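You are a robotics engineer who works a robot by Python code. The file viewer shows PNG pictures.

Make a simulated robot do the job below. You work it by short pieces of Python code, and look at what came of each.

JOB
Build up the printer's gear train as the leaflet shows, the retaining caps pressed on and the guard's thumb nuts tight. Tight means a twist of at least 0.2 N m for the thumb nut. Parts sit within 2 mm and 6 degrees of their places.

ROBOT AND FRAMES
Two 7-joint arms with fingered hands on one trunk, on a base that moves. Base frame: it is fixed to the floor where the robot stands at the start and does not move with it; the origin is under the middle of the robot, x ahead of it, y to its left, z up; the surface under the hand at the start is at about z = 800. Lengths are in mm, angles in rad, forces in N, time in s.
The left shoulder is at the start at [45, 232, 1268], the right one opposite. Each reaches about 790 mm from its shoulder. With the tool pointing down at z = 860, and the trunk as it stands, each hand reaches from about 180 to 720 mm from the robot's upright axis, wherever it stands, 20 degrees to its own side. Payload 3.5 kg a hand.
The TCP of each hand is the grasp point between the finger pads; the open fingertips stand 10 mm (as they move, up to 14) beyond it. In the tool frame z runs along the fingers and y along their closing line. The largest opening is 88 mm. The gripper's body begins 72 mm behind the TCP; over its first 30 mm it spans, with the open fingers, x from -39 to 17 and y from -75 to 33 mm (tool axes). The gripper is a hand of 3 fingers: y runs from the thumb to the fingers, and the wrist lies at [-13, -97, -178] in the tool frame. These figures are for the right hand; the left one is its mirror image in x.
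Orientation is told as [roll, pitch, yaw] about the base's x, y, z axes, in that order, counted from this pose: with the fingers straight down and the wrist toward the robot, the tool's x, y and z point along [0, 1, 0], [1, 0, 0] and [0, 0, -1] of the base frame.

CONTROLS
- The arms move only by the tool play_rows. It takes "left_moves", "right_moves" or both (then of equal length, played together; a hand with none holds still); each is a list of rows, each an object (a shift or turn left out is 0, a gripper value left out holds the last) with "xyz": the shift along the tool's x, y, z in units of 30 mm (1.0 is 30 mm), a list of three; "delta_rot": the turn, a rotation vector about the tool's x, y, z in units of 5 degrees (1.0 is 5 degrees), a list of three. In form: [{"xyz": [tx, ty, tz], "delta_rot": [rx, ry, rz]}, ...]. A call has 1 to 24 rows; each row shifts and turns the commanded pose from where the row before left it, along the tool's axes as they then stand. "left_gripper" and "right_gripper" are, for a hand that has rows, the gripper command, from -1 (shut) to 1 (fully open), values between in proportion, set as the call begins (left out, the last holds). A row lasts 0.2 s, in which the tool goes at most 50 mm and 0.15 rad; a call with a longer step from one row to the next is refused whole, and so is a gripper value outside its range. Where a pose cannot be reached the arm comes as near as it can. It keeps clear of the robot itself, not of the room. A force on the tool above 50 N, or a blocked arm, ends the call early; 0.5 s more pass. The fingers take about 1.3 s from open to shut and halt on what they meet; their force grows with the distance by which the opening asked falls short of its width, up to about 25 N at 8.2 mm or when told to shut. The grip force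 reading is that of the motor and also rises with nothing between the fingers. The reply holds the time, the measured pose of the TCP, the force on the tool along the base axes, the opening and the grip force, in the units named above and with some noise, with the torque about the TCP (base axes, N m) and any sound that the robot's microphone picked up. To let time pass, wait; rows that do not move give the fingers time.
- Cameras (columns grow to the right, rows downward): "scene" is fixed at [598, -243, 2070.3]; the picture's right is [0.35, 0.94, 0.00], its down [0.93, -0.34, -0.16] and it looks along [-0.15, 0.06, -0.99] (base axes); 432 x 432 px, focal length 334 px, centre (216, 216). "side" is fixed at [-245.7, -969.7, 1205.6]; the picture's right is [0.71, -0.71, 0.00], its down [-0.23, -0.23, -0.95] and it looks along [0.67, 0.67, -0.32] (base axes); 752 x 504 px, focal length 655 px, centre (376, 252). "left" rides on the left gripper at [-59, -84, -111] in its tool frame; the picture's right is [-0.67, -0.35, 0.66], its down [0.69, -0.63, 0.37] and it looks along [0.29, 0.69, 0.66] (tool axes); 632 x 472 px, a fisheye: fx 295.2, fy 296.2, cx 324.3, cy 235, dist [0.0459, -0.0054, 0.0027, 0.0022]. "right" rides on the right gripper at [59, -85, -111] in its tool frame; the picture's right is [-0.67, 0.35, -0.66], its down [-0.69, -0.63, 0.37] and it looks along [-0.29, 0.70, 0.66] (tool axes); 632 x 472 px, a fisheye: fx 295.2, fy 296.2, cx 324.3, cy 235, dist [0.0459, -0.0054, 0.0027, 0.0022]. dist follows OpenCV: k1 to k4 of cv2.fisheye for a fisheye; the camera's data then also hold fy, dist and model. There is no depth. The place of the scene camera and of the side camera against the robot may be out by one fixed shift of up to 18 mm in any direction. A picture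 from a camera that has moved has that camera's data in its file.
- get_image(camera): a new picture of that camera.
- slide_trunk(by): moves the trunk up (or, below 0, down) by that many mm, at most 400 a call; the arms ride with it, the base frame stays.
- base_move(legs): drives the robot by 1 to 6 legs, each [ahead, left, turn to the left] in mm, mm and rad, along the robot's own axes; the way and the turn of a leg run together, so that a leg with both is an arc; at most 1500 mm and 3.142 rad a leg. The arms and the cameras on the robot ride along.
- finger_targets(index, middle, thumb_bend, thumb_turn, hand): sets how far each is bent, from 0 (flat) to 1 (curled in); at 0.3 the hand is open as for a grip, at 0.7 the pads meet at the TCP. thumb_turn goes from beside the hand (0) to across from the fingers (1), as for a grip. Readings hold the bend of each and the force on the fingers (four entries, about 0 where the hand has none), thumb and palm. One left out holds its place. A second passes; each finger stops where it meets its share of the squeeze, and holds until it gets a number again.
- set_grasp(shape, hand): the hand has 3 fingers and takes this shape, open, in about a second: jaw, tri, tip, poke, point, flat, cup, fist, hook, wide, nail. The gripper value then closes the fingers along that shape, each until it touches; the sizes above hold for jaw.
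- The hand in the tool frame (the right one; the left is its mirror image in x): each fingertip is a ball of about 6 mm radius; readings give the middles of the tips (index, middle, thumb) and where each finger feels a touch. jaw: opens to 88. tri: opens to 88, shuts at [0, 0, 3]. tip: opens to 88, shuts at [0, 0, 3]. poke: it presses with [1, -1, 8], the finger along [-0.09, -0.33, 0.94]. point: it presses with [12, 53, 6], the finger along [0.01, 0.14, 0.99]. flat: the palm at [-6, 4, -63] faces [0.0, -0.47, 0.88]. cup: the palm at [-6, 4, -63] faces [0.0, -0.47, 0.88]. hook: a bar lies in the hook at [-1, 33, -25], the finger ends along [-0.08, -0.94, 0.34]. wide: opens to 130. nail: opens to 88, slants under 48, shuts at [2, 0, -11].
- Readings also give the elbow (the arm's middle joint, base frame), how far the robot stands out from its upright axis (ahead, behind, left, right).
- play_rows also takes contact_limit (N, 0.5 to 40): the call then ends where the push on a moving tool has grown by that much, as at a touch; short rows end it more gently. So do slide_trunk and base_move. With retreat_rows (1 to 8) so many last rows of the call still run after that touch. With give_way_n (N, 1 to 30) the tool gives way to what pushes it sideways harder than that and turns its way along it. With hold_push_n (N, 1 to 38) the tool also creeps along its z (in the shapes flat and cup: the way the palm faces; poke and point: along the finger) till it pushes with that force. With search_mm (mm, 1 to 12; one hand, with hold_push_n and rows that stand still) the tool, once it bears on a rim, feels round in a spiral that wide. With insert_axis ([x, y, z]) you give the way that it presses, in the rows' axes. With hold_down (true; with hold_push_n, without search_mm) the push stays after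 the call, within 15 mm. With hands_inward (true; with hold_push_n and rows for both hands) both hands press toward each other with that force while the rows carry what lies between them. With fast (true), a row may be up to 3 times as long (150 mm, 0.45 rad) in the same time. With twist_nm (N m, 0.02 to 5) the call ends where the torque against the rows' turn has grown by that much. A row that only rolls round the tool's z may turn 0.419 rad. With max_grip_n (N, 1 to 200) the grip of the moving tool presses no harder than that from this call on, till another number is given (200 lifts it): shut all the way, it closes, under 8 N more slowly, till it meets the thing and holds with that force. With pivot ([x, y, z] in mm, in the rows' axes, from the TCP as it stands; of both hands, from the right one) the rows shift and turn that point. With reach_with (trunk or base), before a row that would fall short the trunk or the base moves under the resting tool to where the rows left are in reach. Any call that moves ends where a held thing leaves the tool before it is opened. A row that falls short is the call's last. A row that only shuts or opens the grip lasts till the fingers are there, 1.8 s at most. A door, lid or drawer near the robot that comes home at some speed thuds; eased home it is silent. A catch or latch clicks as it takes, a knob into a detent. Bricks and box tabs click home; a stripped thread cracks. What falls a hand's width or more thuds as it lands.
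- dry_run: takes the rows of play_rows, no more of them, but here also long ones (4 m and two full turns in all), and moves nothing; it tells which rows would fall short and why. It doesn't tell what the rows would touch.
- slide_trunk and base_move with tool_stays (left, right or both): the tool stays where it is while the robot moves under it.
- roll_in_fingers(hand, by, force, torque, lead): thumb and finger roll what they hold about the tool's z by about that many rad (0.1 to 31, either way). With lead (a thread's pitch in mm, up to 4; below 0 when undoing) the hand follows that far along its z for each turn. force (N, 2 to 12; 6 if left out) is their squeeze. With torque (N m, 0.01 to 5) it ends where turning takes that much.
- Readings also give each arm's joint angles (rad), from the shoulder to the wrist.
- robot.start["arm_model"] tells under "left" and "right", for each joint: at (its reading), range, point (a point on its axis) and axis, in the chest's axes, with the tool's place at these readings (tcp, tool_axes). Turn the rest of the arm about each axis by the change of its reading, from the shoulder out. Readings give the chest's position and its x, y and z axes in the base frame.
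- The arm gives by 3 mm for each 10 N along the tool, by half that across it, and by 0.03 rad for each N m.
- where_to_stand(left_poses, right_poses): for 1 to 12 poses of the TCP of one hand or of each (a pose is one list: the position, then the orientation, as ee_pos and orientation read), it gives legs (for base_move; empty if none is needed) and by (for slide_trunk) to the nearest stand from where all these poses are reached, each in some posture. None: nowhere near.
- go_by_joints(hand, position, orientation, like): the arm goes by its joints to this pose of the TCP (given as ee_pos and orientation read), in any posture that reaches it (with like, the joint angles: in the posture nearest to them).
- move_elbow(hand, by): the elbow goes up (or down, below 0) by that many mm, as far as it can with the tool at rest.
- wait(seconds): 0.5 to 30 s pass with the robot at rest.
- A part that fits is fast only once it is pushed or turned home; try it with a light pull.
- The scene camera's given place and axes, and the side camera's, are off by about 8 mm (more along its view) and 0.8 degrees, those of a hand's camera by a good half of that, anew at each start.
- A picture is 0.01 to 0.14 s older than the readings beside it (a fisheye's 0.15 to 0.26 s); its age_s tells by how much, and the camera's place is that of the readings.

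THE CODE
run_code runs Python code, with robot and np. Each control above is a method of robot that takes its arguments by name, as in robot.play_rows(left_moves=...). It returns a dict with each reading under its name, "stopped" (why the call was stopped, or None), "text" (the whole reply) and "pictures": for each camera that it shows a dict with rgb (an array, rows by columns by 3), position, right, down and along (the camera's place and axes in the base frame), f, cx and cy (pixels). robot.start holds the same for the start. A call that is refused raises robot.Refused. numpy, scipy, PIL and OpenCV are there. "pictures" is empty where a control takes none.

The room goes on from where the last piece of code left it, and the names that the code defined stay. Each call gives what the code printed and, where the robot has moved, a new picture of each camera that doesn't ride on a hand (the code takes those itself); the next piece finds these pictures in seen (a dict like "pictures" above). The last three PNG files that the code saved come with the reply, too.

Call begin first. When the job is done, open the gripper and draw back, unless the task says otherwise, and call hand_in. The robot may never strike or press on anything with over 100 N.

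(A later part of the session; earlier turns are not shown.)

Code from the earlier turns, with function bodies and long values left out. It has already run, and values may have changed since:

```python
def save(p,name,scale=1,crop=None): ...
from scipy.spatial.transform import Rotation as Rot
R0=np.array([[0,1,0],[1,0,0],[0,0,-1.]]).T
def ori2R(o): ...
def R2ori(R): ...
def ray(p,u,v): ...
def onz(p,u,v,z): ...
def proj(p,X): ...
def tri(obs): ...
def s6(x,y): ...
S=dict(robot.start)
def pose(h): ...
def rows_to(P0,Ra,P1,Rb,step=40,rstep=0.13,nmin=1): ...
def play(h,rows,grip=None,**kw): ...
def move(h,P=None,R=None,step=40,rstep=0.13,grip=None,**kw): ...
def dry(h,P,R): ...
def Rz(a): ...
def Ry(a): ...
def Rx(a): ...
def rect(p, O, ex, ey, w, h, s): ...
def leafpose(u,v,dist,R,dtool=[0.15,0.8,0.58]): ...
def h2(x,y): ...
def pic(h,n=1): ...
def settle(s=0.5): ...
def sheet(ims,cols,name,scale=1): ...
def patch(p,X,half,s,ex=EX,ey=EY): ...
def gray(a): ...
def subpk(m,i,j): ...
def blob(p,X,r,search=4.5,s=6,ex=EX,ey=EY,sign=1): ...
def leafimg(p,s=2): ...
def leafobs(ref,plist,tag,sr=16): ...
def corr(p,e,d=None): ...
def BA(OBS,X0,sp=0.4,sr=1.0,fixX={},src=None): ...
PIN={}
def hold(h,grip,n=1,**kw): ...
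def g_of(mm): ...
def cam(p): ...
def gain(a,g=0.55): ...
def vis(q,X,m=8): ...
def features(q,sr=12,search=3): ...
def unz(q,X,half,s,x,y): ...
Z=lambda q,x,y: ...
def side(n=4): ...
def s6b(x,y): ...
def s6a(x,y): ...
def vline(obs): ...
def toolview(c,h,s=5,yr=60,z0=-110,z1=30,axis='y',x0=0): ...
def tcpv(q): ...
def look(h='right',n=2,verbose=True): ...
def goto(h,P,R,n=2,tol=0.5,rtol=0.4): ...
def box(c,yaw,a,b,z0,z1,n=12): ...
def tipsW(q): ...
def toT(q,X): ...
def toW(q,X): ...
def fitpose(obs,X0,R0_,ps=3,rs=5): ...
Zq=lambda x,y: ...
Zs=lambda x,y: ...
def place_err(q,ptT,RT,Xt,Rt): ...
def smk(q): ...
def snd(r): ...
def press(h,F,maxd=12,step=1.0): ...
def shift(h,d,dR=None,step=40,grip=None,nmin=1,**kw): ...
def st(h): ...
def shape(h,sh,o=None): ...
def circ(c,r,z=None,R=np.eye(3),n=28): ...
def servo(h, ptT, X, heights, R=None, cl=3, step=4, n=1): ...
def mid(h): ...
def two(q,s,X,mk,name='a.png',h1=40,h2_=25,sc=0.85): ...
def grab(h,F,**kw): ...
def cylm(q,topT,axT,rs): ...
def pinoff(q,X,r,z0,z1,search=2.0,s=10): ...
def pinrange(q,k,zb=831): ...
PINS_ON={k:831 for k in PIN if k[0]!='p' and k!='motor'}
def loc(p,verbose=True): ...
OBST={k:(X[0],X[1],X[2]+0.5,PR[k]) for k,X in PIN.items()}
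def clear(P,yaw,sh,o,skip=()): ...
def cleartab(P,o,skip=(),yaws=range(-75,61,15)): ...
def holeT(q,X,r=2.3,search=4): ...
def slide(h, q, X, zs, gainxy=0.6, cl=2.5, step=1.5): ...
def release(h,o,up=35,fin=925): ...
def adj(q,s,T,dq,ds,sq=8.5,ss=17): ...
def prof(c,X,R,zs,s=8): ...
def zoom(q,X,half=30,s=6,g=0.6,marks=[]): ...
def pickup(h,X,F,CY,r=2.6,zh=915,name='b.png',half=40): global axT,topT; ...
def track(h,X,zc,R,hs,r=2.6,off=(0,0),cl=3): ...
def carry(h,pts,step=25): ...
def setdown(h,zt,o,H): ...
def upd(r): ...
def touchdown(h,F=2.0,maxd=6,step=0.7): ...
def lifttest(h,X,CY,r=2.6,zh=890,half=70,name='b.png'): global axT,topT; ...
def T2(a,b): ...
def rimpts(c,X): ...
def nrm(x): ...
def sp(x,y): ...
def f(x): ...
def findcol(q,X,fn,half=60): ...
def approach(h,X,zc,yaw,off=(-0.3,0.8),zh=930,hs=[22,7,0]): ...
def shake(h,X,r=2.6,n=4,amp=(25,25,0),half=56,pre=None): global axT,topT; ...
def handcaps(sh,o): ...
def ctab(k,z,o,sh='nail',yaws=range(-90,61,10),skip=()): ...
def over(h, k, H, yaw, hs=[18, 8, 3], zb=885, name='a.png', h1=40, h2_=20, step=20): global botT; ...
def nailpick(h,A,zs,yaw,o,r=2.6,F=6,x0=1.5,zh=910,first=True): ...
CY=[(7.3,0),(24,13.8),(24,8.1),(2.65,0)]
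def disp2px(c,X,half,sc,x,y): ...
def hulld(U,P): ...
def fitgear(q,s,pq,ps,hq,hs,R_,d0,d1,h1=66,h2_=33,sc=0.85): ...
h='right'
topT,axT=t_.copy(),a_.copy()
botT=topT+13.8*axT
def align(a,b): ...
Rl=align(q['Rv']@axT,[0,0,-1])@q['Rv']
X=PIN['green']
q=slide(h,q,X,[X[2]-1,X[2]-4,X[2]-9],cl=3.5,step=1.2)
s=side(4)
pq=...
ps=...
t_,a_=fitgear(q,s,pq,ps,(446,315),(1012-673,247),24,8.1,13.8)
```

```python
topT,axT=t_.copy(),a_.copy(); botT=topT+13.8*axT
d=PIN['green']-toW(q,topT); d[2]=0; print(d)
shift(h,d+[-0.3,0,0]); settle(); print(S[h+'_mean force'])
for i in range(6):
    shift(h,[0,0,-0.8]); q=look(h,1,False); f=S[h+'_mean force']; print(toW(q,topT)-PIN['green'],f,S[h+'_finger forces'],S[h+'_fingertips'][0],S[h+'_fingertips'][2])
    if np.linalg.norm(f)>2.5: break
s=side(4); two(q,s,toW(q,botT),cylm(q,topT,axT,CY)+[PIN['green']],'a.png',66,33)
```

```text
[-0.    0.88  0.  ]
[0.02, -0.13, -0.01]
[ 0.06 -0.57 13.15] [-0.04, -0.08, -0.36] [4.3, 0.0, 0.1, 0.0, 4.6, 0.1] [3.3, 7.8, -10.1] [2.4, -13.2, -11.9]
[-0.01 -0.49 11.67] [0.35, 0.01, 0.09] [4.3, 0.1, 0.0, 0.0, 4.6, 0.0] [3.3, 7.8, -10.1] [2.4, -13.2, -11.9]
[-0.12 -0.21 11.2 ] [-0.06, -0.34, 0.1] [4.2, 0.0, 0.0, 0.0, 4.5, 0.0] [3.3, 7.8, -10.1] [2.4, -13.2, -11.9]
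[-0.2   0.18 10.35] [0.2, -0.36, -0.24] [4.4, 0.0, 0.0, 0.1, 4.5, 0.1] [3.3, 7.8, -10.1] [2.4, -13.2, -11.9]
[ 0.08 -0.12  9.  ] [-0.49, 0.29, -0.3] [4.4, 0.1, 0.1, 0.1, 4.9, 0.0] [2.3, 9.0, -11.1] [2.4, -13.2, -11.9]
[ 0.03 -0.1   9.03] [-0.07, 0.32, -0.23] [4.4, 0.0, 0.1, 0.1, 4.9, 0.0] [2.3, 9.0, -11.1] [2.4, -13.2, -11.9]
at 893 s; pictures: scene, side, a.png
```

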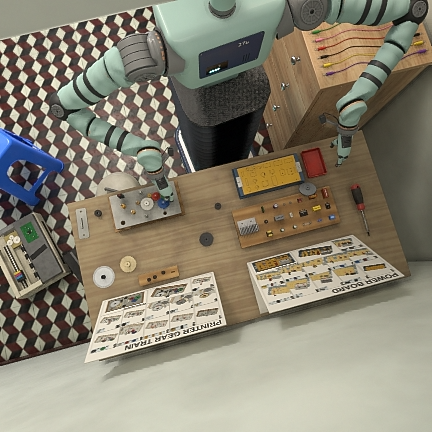

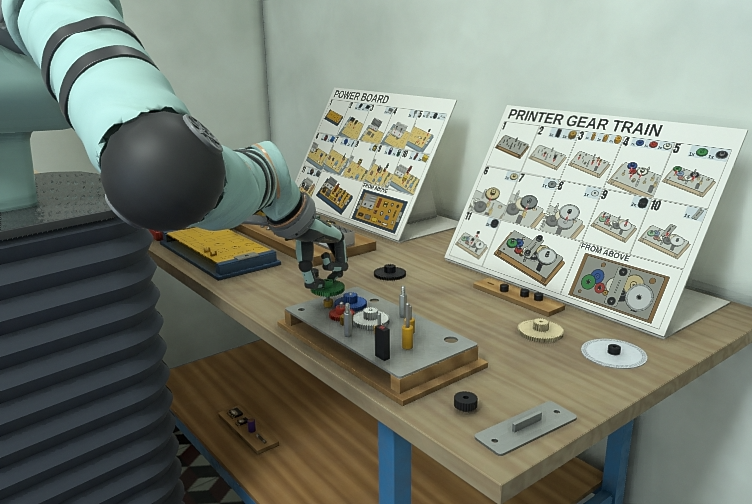

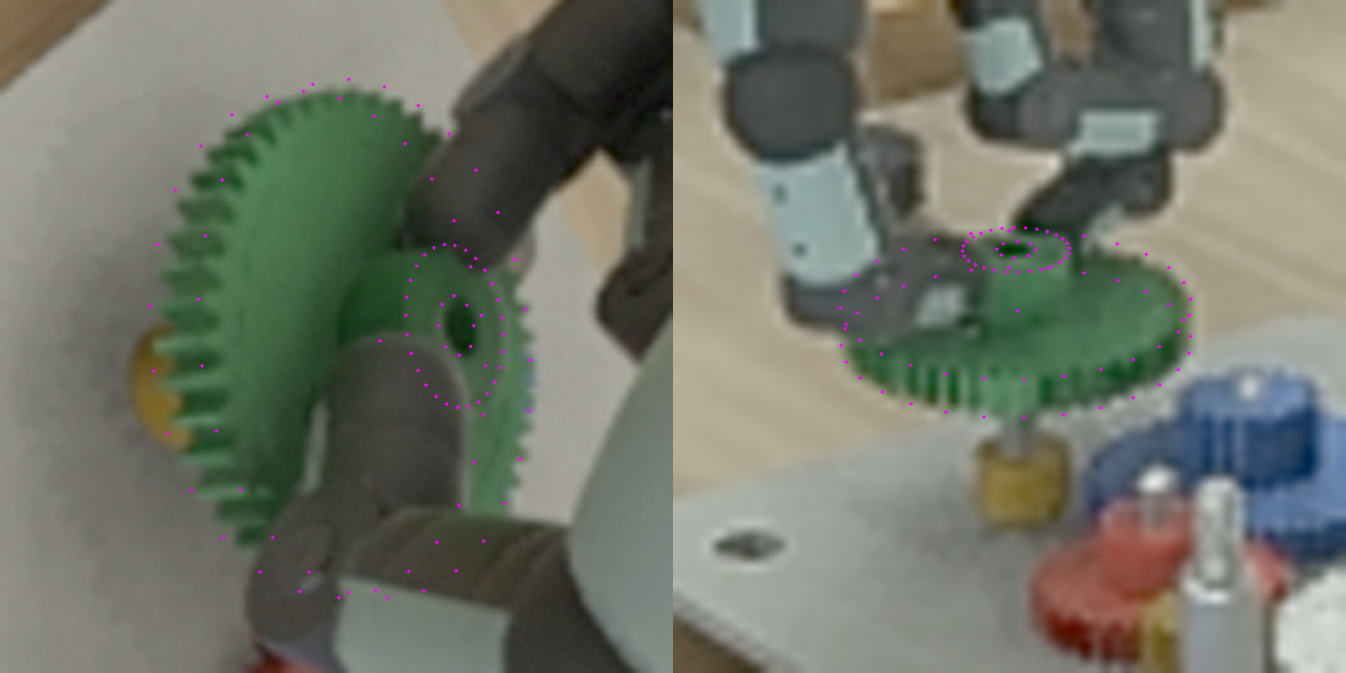

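```python
axT=q['Rv'].T@np.array([0,0,-1.]); botT=topT+13.8*axT
q=slide(h,q,X,[852,848,844,841,838],gainxy=0.4,cl=3.5,step=1.2)
s=side(4); print(S[h+'_finger forces']); two(q,s,toW(q,botT),cylm(q,topT,axT,CY)+[PIN['green']],'a.png',66,33)
```

```text
bottom [-0.24 -0.45] 851.5 F [0.07, 0.81, 0.36] open 9.0
  bottom [-0.02 -0.33] 848.2 F [-0.09, 1.66, 0.25] open 8.7
  bottom [0.22 0.1 ] 844.1 F [-0.92, 0.88, -0.15] open 8.3
  bottom [0.03 1.03] 841.6 F [-0.3, -0.1, -0.06] open 8.3
STOP stopped in row 4 (right hand): the force on the tool changed by as much as was asked; the commanded pose now l
  bottom [0.22 0.05] 840.7 F [-1.41, 2.22, 1.33] open 8.2
[9.0, 0.1, 0.0, 0.1, 10.6, 0.1]
at 901 s; pictures: scene, side, a.png
```

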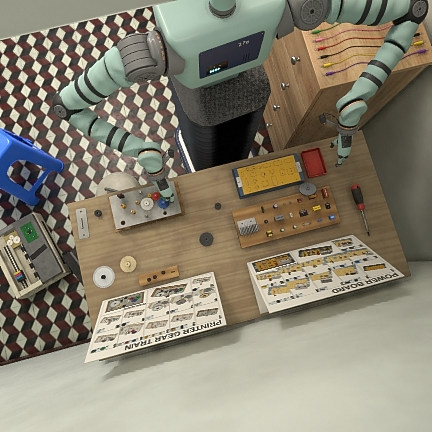

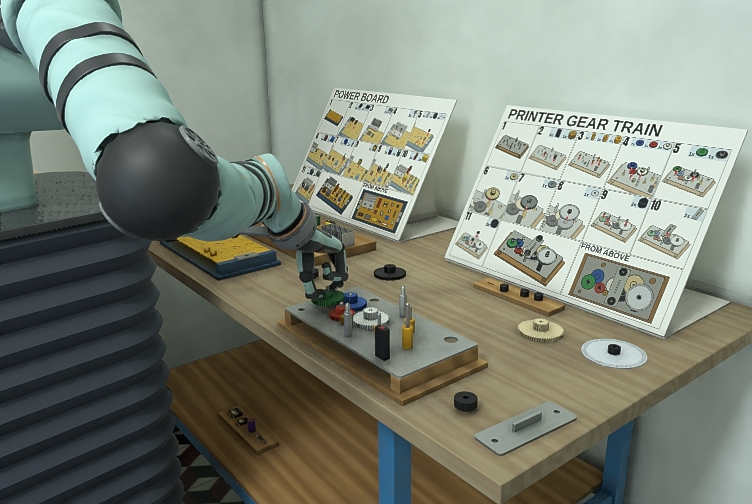

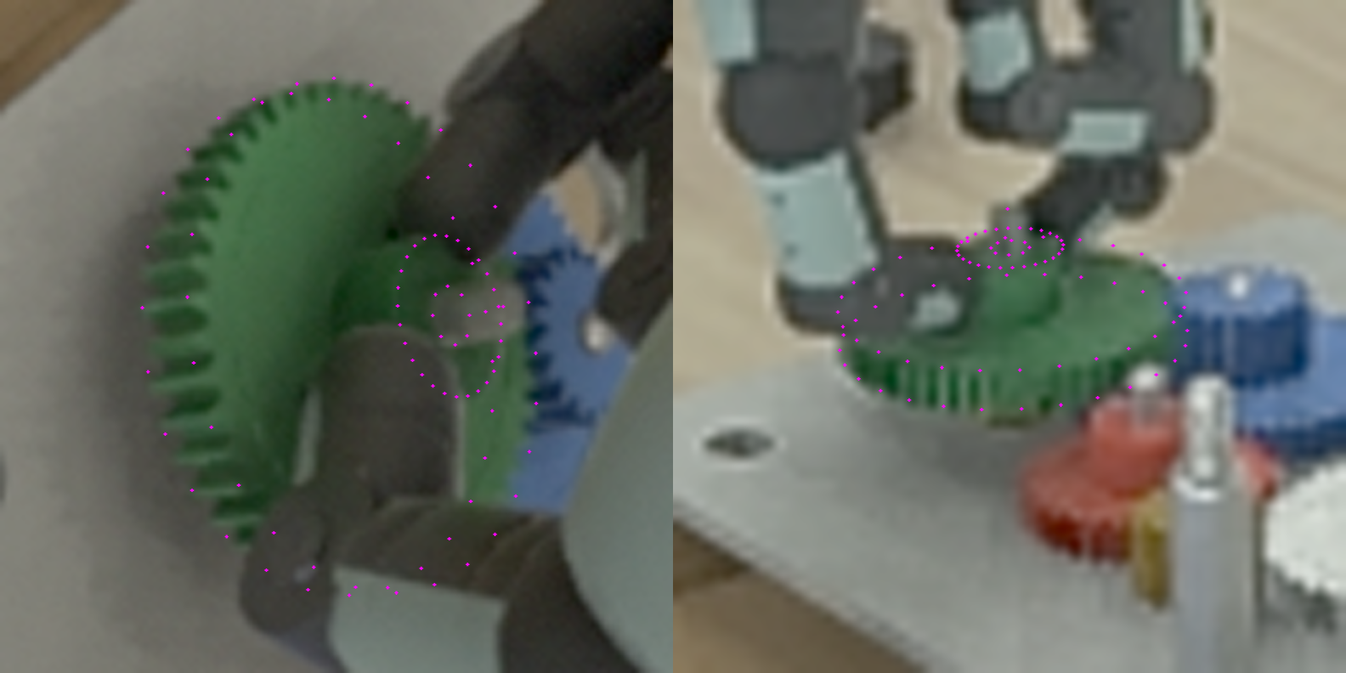

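```python
q=release(h,22,up=35,fin=None); s=side(4)
def seat(q,X,zb,rs):  # rings (r, height above underside)
    return [circ([X[0],X[1],zb+d],r,n=28 if r>3 else 8) for r,d in rs]
mk=seat(q,PIN['green'],839.3,[(24,0),(24,5.7),(7.3,13.8)])+[PIN['green']]
two(q,s,PIN['green']-[0,0,15],mk,'a.png',66,33)
```

```text
released 21.8 [-0.07, -0.1, 0.14]
at 906 s; pictures: scene, side, a.png
```

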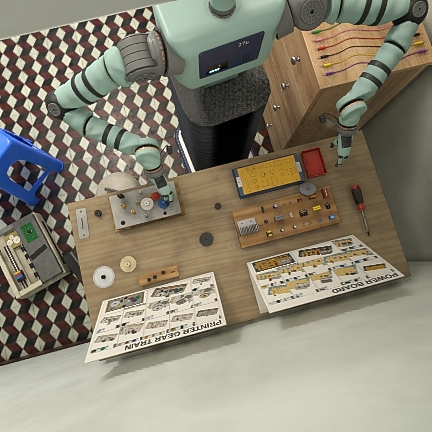

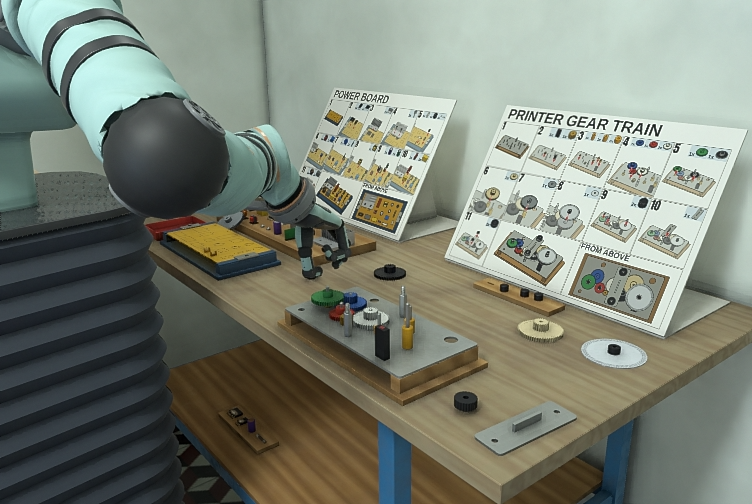

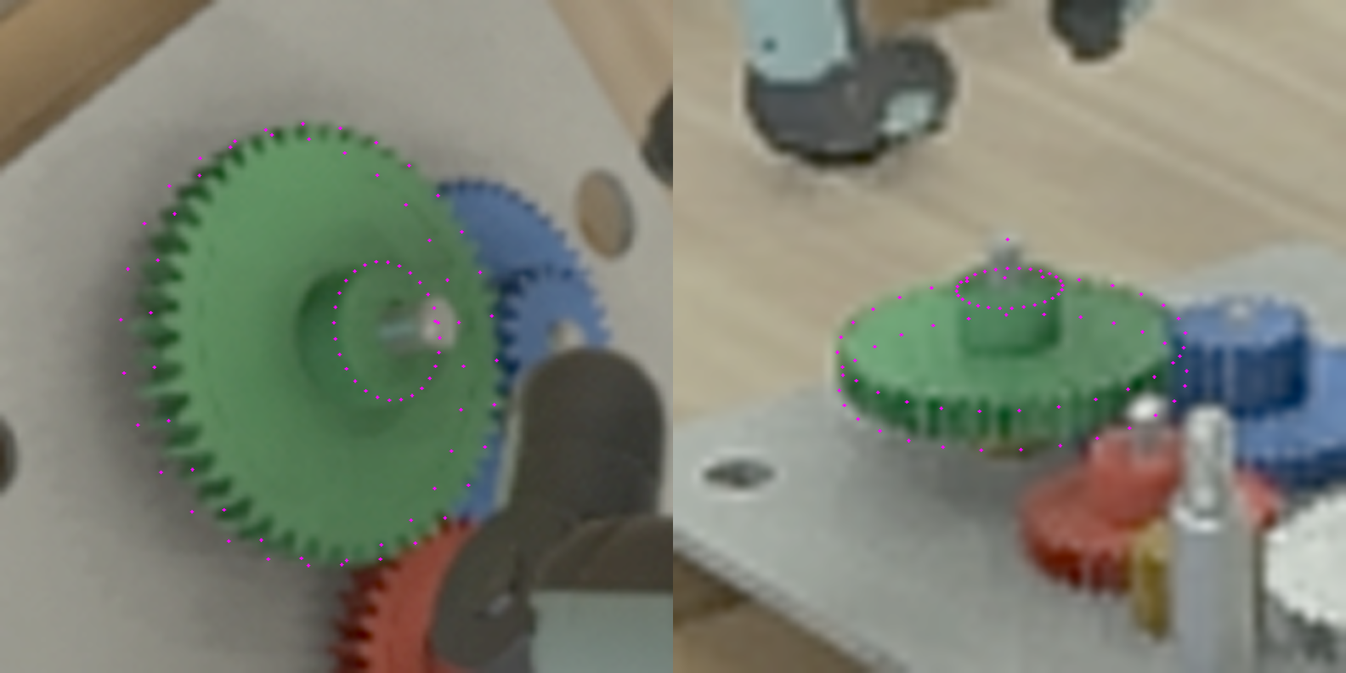

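```python
OBST['greenG']=(PIN['green'][0],PIN['green'][1],846,24); OBST['greenH']=(PIN['green'][0],PIN['green'][1],854,7.3)
move(h,[290,-335,925],Rz(10)@R0,step=20); q=look(h,3); s=side(8)
mk=seat(q,PIN['green'],840,[(23.5,0),(23.5,5.7),(7.3,13.8)])+seat(q,PIN['red'],831,[(16.5,0),(16.5,5.7),(7.3,13.8)])+seat(q,PIN['blue'],831,[(22.5,5.7),(10,15.9)])+[PIN['green'],PIN['red'],PIN['blue']]
two(q,s,(PIN['green']+PIN['red']+PIN['blue'])/3-[0,0,10],mk,'a.png',66,33,1.0)
```

```text
loc n 21 [] pins ['beige', 'grey'] [-0.02  0.01] d [-0.08  0.27 -0.1   0.38  0.06  0.26]
  tcp vis [ 292.77 -334.42  926.03] [-0.05  0.13 10.18] read [ 293.1 -334.2  925.8]
at 907 s; pictures: scene, side, a.png
```

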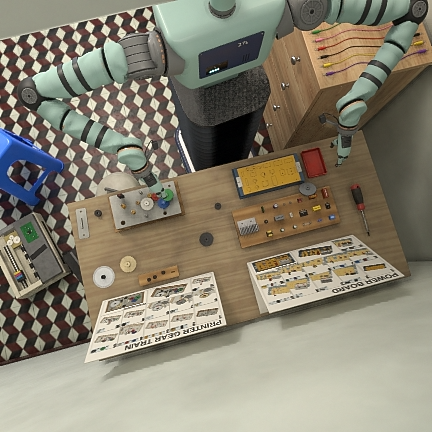

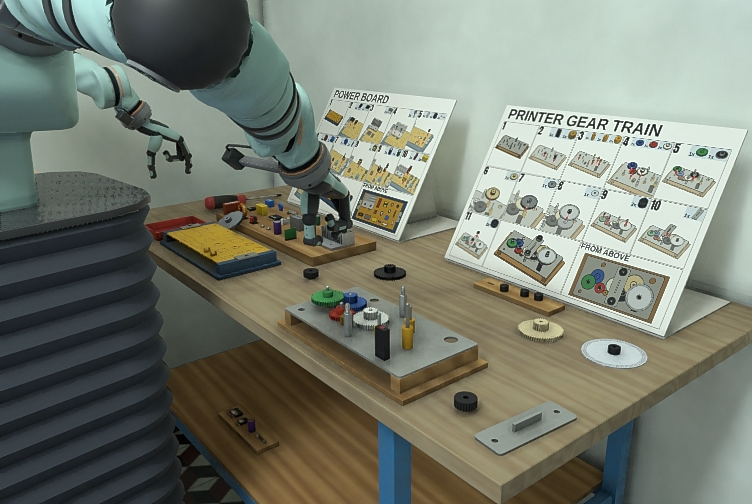

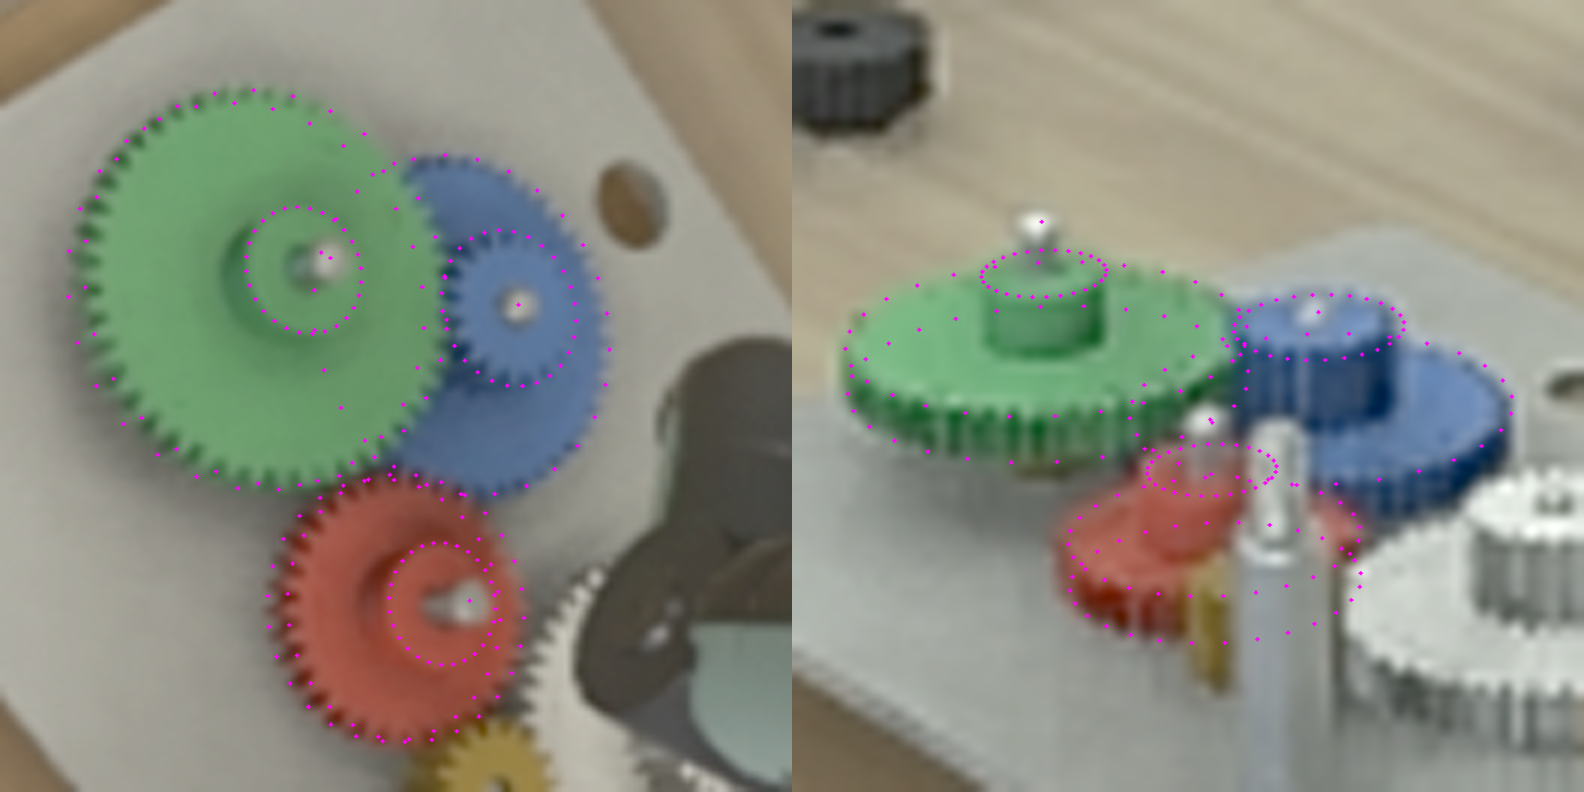

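```python
ctab('black',840+15.9-13+0.0,24,'nail',skip=['spK','blackG','blackH','beigeG','beigeH'])
A=np.array([506.4,-241.8,816.3]); yaw=15; R=Rz(yaw)@R0
hold(h,g_of(31),3); print(dry(h,[A[0],A[1],925],R).split('\n')[0])
q=approach(h,A,806.1+7.2,yaw,off=(1.5,0),zh=925,hs=[24,12]); s=side(4)
A=holeT(q,A,2.6); CY=[(10,0),(28,15.9),(28,10.2),(2.65,0)]
two(q,s,A,seat(q,A,800.4,[(28,0),(28,5.7),(10,15.9),(2.65,15.9)]),'a.png',66,33); print(S[h+'_elbow'])
```

```text
black -90:4(whiteH) -80:7(whiteH) -70:6(beige) -60:-0(beige) -50:-5(postNh) -40:-8(postN) -30:-6(postNh) -20:0(beige) -10:1(beige) 0:5(beige) 10:9(beige) 20:9(whiteH) 30:6(whiteH) 40:4(whiteH) 50:3(whiteH) 60:3(whiteH)
every row is in reach
  at [ 0.19  0.66 24.6 ] d [ 0.33  1.12 -0.05] F [-0.44, 0.46, -0.14]
  at [ 0.88  0.44 10.84] d [ 0.39  0.69 -0.72] F [-0.57, 0.03, 0.29]
  hole (array([ 506.67, -241.1 ,  816.3 ]), 13.3)
[172.8, -421.7, 1051.5]
at 915 s; pictures: scene, side, a.png
```

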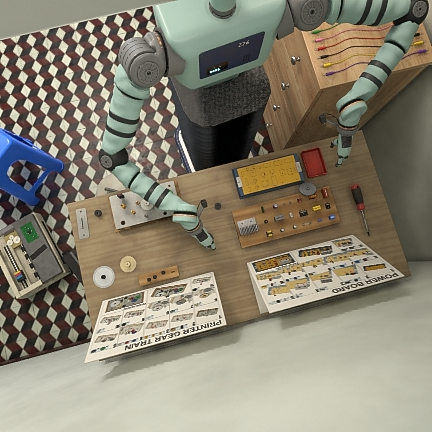

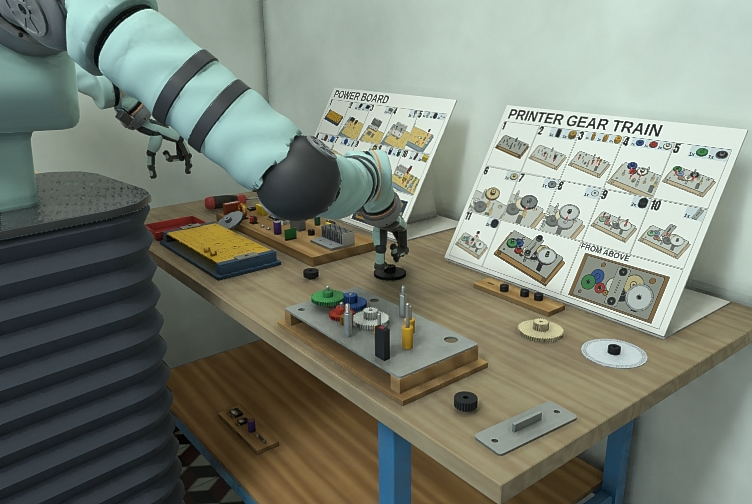

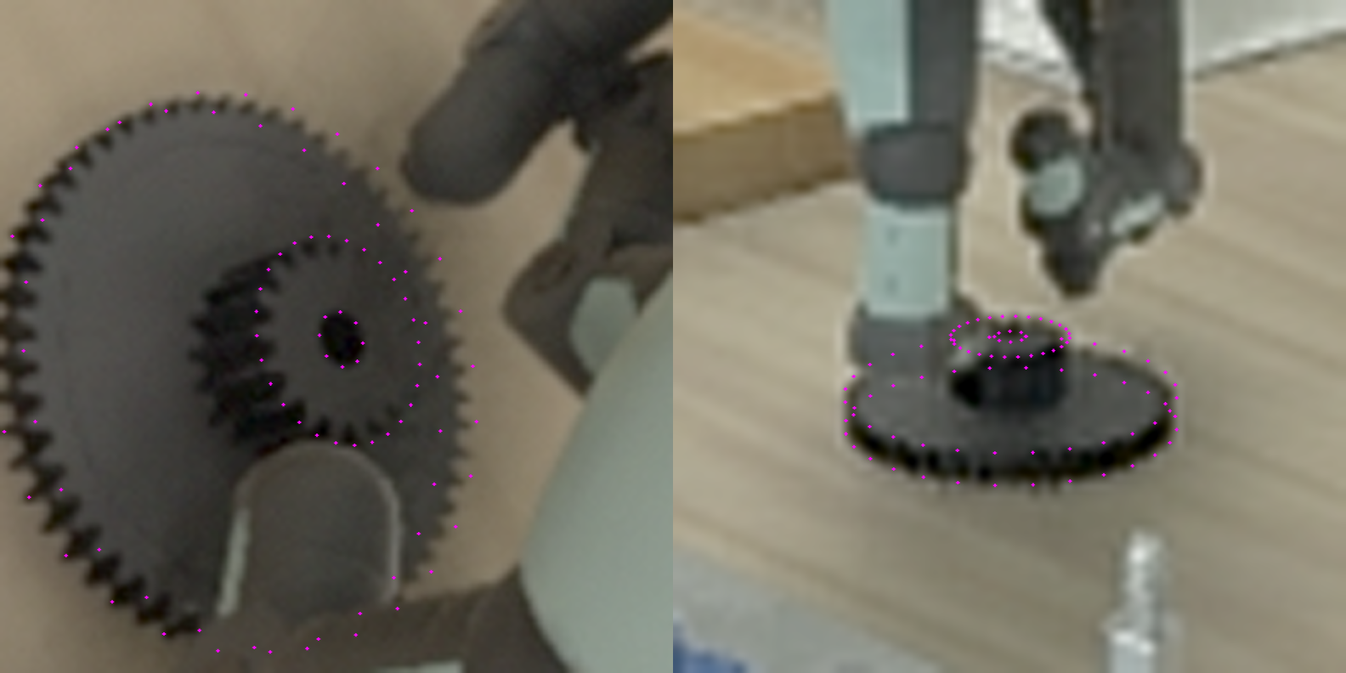

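```python
def npick(h,A,zs,yaw,r=2.6,F=10,push=3.0,x0=1.5,y0=-1.0):
    R=Rz(yaw)@R0
    q,A=track(h,A,zs+7.2,R,[5,1],r=r,off=(x0,y0))
    touchdown(h,push-1.2,6)
    hold(h,-1,3,max_grip_n=F,hold_push_n=push); settle(1.0); print(S[h+'_opening'],S[h+'_fingertips'],S[h+'_finger forces'],S[h+'_touch'],S[h+'_mean force'])
    return A
A=npick(h,A,806.1,15)
shake(h,A,n=2,amp=(-20,0,0),half=70)
```

```text
hole (array([ 506.66, -241.05,  816.3 ]), 14.4)
  at [-0.65 -0.25  4.79] [0.37, 0.26, 0.15]
  hole (array([ 506.55, -241.25,  816.3 ]), 9.6)
  at [ 0.74 -0.26  0.53] [0.19, -0.08, -0.34]
  hole (array([ 507.21, -241.31,  816.3 ]), 5.6)
in tool [  1.71  -1.03 -13.77] tips z [812.8  842.35 814.86]
   z [507.4, -243.7, 802.5] [0.0, -0.25, 0.14] [0.0, 0.0, 0.0, 0.0, 0.1, 0.1] None
   z [508.4, -243.3, 803.3] [0.09, 0.17, 0.05] [0.0, 0.0, 0.0, 0.0, 0.1, 0.0] None
   z [506.4, -243.5, 802.2] [0.33, 0.11, 0.89] [0.8, 0.1, 0.1, 0.0, 0.1, 0.0] [[4.0, 19.1, -3.7], None, None]
   z [506.8, -243.5, 800.7] [0.68, -0.7, 2.96] [2.5, 0.1, 0.0, 0.0, 0.1, 0.0] [[4.1, 18.7, -4.0], None, None]
9.2 [[3.7, 7.5, -10.1], [-6.7, -2.9, -48.4], [2.3, -16.9, -11.0]] [13.9, 0.0, 0.0, 0.0, 14.5, 0.1] [[2.0, 4.1, -5.7], None, [2.5, -13.6, -9.0]] [-0.95, -0.09, 4.93]
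  hole None
start [  0.72  -0.38 -14.58]
3.5 None [11.9, 0.1, 0.1, 0.0, 12.6, 0.1] [2.8, 7.4, -8.8] [2.0, -16.7, -11.1] [[2.4, 3.9, -7.4], None, [1.9, -12.3, -8.9]]
6.2 None [11.7, 0.0, 0.0, 0.0, 12.0, 0.0] [2.8, 7.4, -8.8] [1.1, -17.7, -11.0] [[1.8, 4.2, -7.1], None, [1.6, -14.1, -8.8]]
at 931 s; pictures: scene, side, a.png
```

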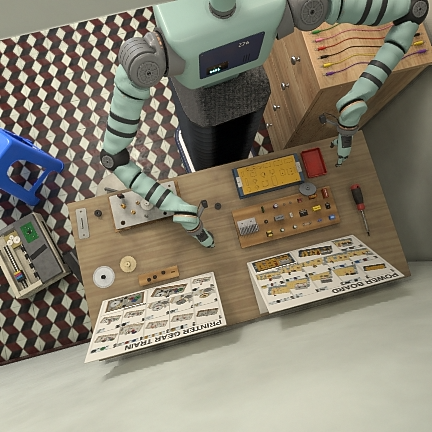

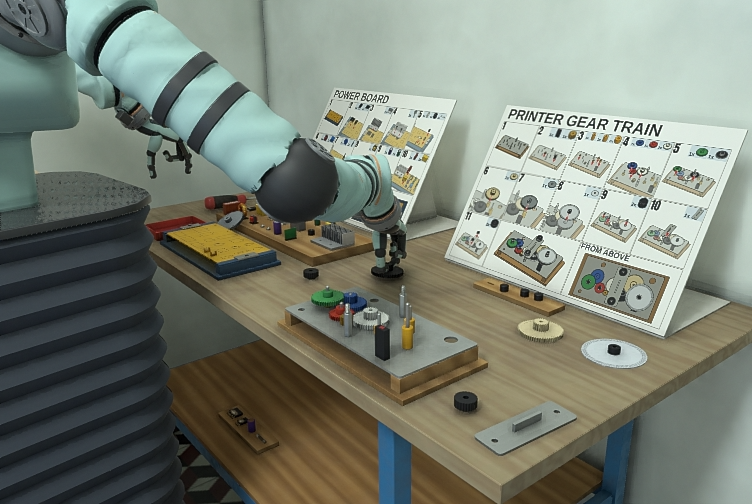

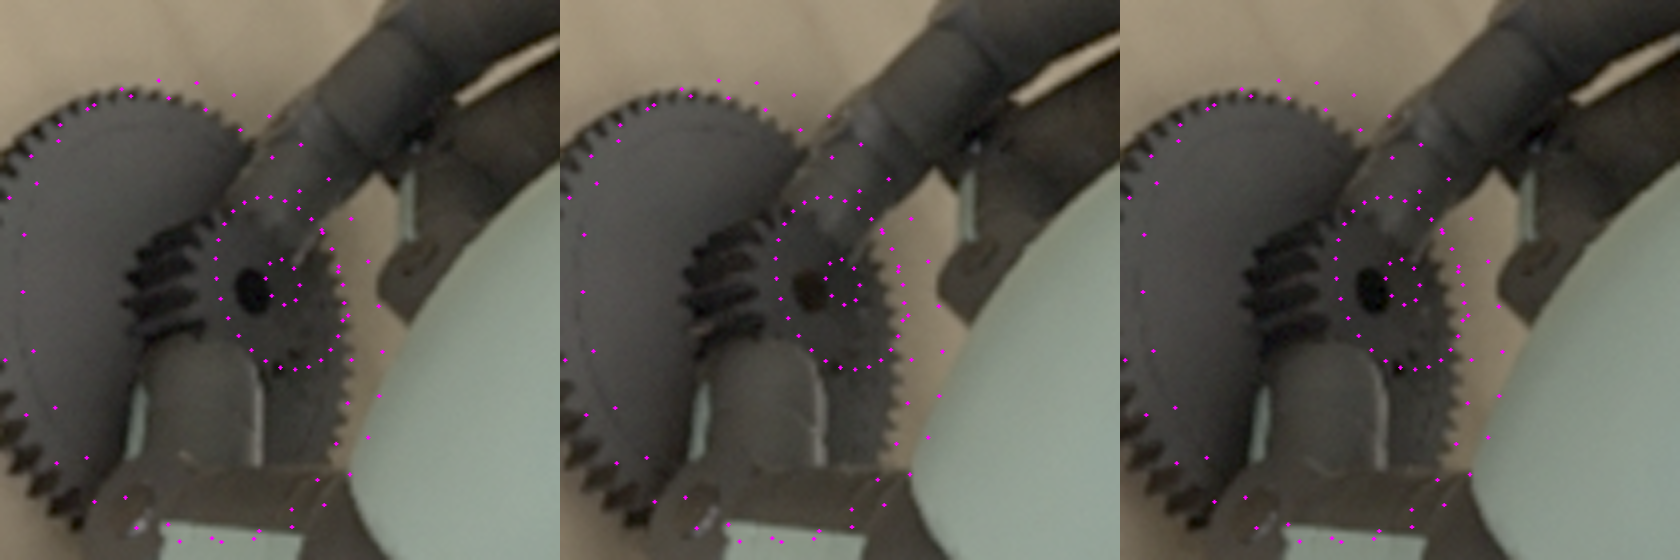

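```python
q=look(h,2,False); T0=topT.copy(); T0[1]=-4.5; T0[0]=1.5
H=holeT(q,toW(q,T0),2.6,3); topT=toT(q,H); print(topT)
PINS_ON.pop('black',None)
shift(h,[0,0,20],step=8)
q,s=over(h,'black',15.9,15,hs=[22,12],zb=905,h1=80,h2_=40,step=18)
```

```text
hole (array([ 503.51, -239.44,  821.04]), 9.9)
[  3.9   -4.42 -14.58]
  at [-0.83 -0.27 22.74] d [0.36 0.44 0.22] F [-0.14, 0.09, -0.71]
  at [ 0.25  0.12 12.2 ] d [-0.21  0.19 -0.14] F [-0.18, 0.2, -0.2]
elbow [-4.6, -539.9, 1233.8] [10.9, 0.0, 0.0, 0.0, 11.0, 0.1]
at 942 s; pictures: scene, side, a.png
```

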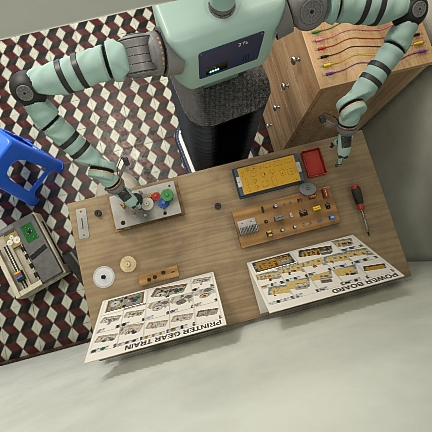

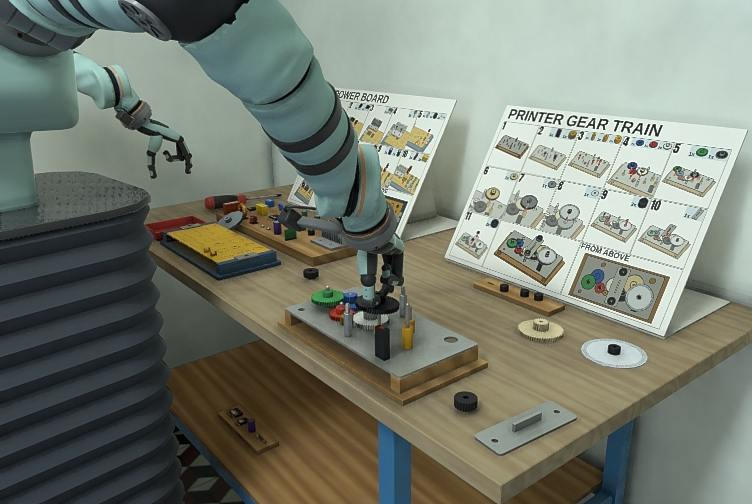

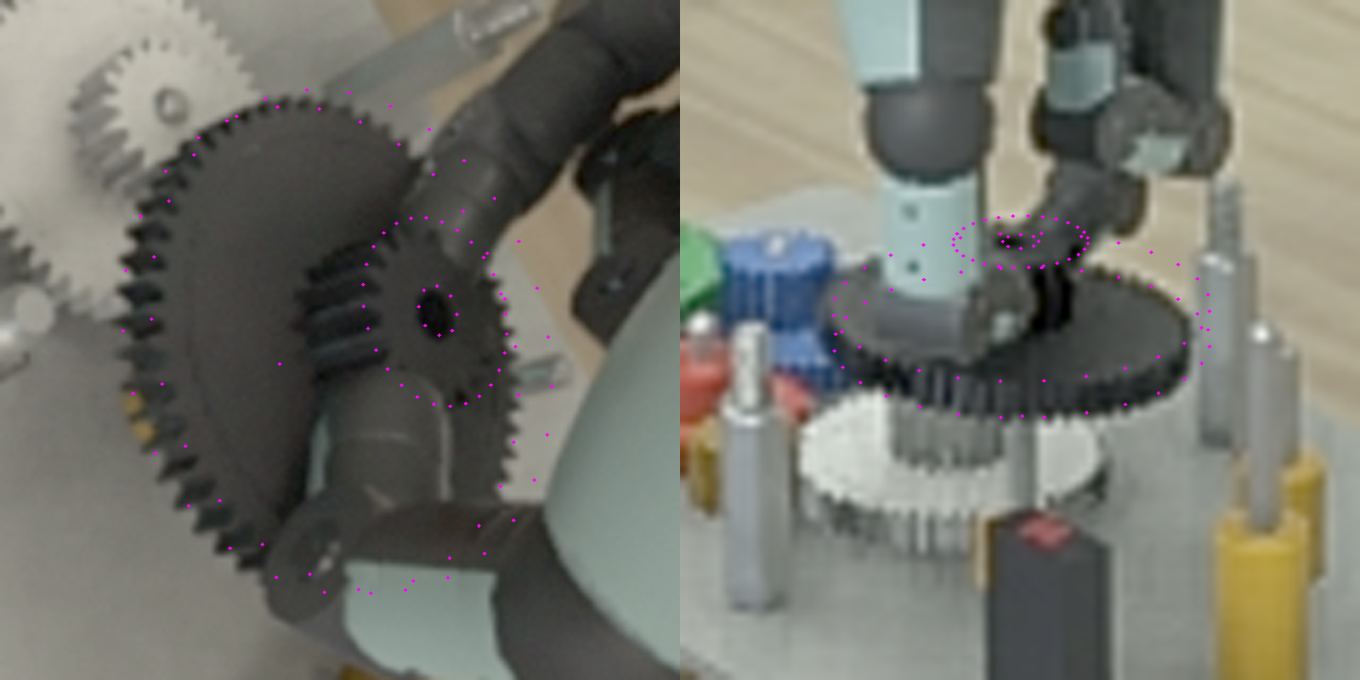

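```python
pq=[(300,98),(250,108),(200,135),(160,180),(133,225),(121,290),(120,355),(150,445),(178,500),(220,555),(245,570),(505,300),(517,380),(519,425),(510,465),(375,115),(410,150)]
ps=[(x-680,y) for x,y in [(822,300),(828,340),(860,375),(920,402),(1000,416),(1070,417),(1140,400),(1185,365),(1192,325),(1160,288),(1110,268),(850,268)]]
t_,a_=fitgear(q,s,pq,ps,(434,313),(1015-680,241),27.5,10.2,15.9,80,40)
print(t_,toW(q,t_+15.9*a_)-PIN['black'], q['Rv']@a_, S[h+'_fingertips'],S[h+'_touch'])
CY=[(10,0),(27.5,15.9),(27.5,10.2),(2.65,0)]
two(q,s,toW(q,botT),cylm(q,t_,a_,CY)+[PIN['black']],'a.png',80,40)
```

```text
shift [ 0.29 -1.07  0.1 ] axis [ 0.09 -0.08  0.99] tilt 6.8 dr -0.05 rms 0.9
[  4.19  -5.49 -14.48] [-2.48  1.05 12.21] [-0.1   0.06 -0.99] [[4.1, 6.7, -10.1], [-6.8, -1.5, -49.1], [1.3, -17.3, -9.8]] [[2.5, 3.6, -8.5], None, [1.9, -13.5, -10.4]]
at 942 s; pictures: a.png
```

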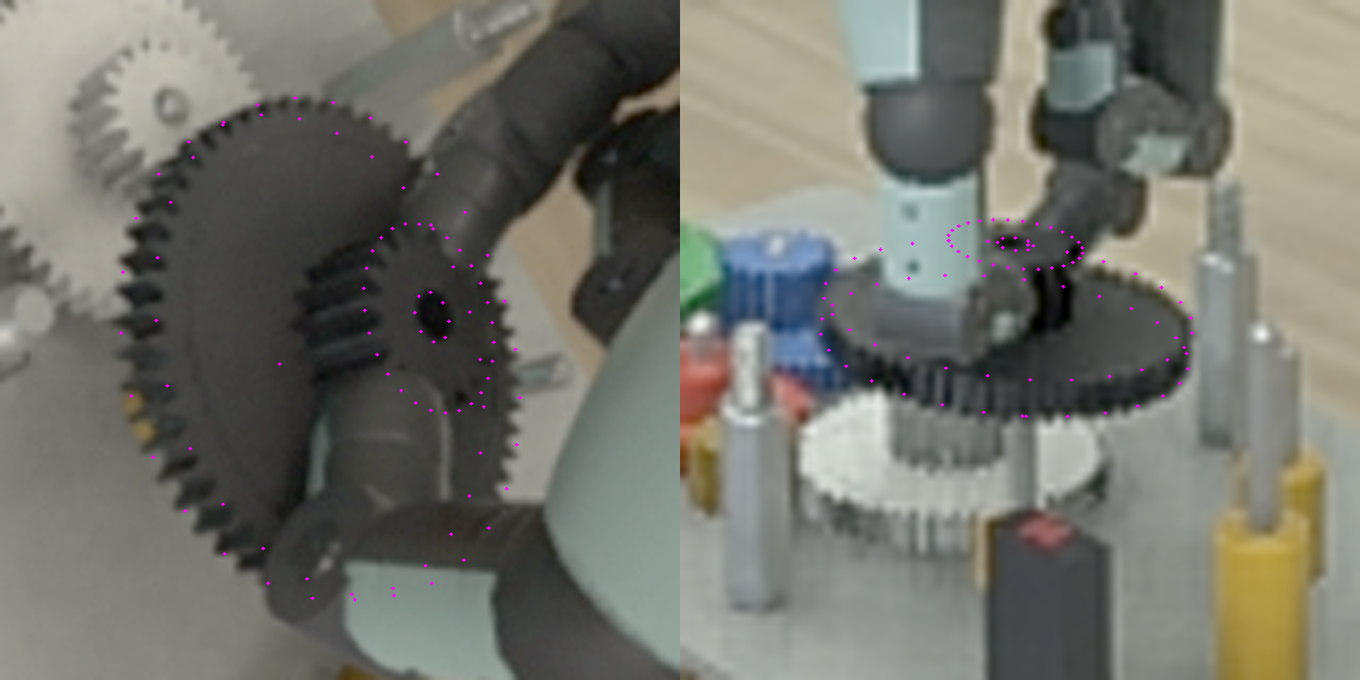

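```python
def level(h,q,t,a,H,X,hs=[8,3],h1=80,h2_=40,name='a.png'):
    global topT,axT,botT
    topT,axT=t.copy(),a.copy(); botT=topT+H*axT
    Rl=align(q['Rv']@axT,[0,0,-1])@q['Rv']
    q=servo(h,botT,X,hs,Rl); s=side(4)
    print('tilt',np.degrees(np.arccos(-(q['Rv']@axT)[2])).round(2),S[h+'_finger forces'])
    two(q,s,toW(q,botT),cylm(q,topT,axT,CY)+[X],name,h1,h2_); return q,s
q,s=level(h,q,t_,a_,15.9,PIN['black'],[11,6,3])
```

```text
at [ 1.55  0.24 10.49] d [ 0.73  1.12 -0.37] F [-0.36, -0.23, -0.76]
  at [-1.11 -0.71  6.28] d [-0.16  0.21 -0.21] F [-0.27, 0.12, -0.23]
  at [1.11 1.06 2.45] d [ 0.85  0.64 -0.51] F [0.24, 0.06, 0.12]
tilt 0.1 [11.1, 0.0, 0.1, 0.1, 11.3, 0.1]
at 947 s; pictures: scene, side, a.png
```

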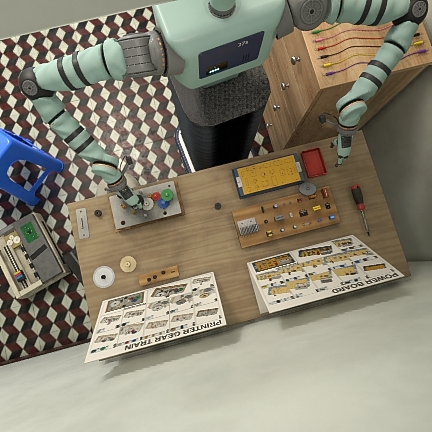

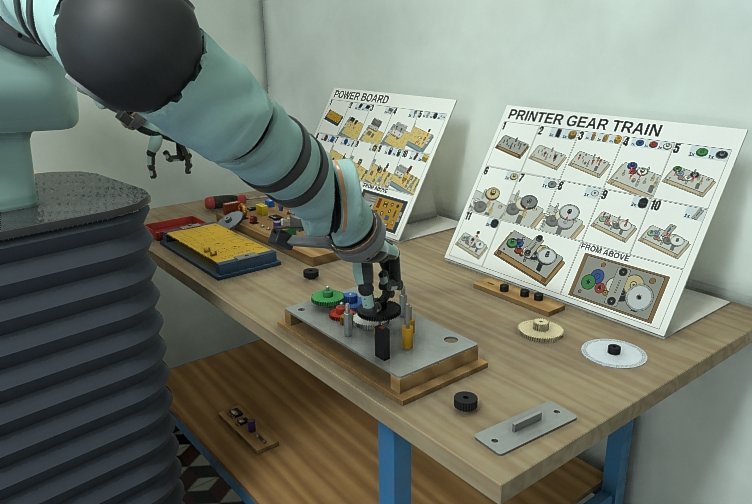

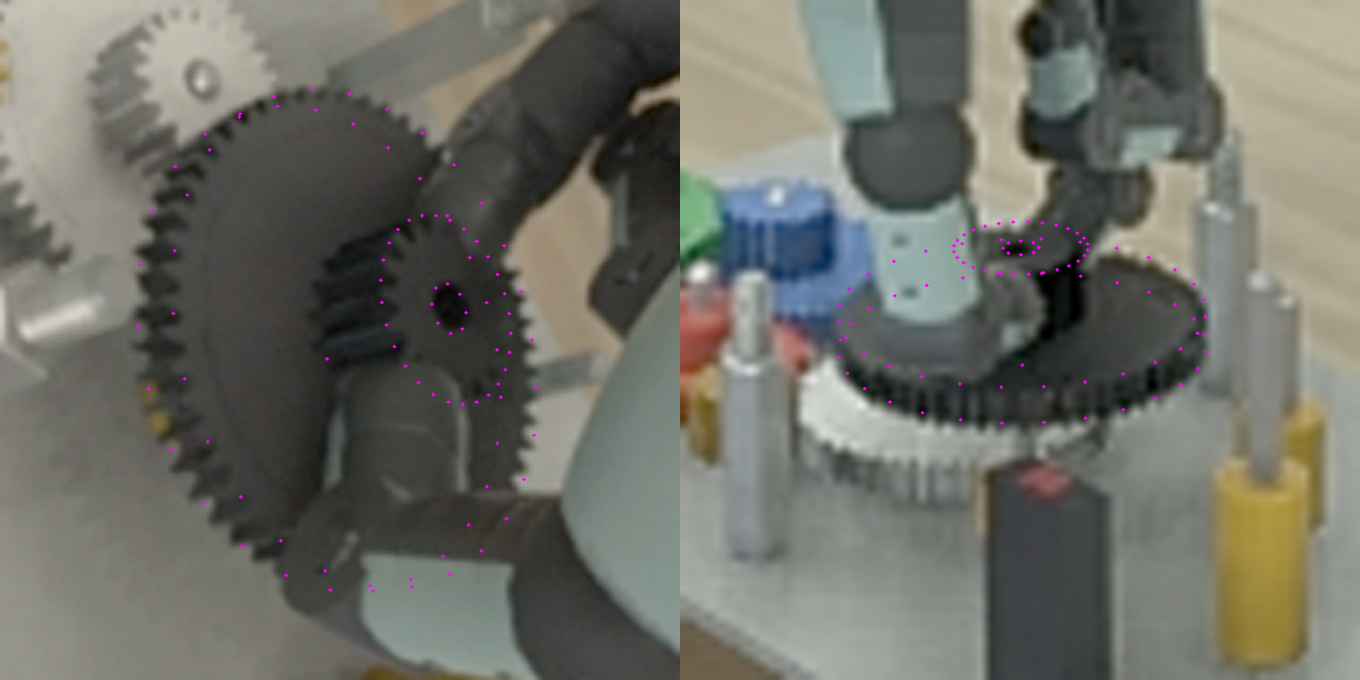

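```python
def feed(h,X,zend,step=1.0,Fmax=2.5,tol=0.45,n=14,zfree=1.2):
    q=look(h,1,False)
    for i in range(n):
        b=toW(q,botT); e=X[:2]-b[:2]; dz=-step
        if b[2]-step<X[2]+zfree and b[2]>X[2] and np.linalg.norm(e)>tol and i<n-6: dz=0
        if b[2]<=zend: break
        shift(h,[*(0.5*e),dz]); q=look(h,1,False); b=toW(q,botT); f=S[h+'_mean force']
        print('  ',b-X,f,S[h+'_finger forces'][0])
        if np.linalg.norm(f)>Fmax: q['hit']=True; break
    return q
X=PIN['black']; q=feed(h,X,X[2]-5); s=side(4)
two(q,s,toW(q,botT),cylm(q,topT,axT,CY)+[X],'a.png',80,40)
```

```text
[-0.15  0.13  1.51] [-0.11, -0.03, -0.27] 11.1
   [-0.31  0.24  0.6 ] [-0.31, -0.11, 0.03] 11.1
   [-0.12  0.13  0.08] [0.55, 0.09, 0.34] 11.1
   [-0.9  -0.19 -0.98] [0.18, -0.55, 0.06] 12.6
   [-0.71  0.1  -2.04] [-1.56, -1.72, 0.57] 11.5
   [-0.05  0.16 -3.11] [-2.12, -2.32, 1.14] 11.6
at 953 s; pictures: scene, side, a.png
```

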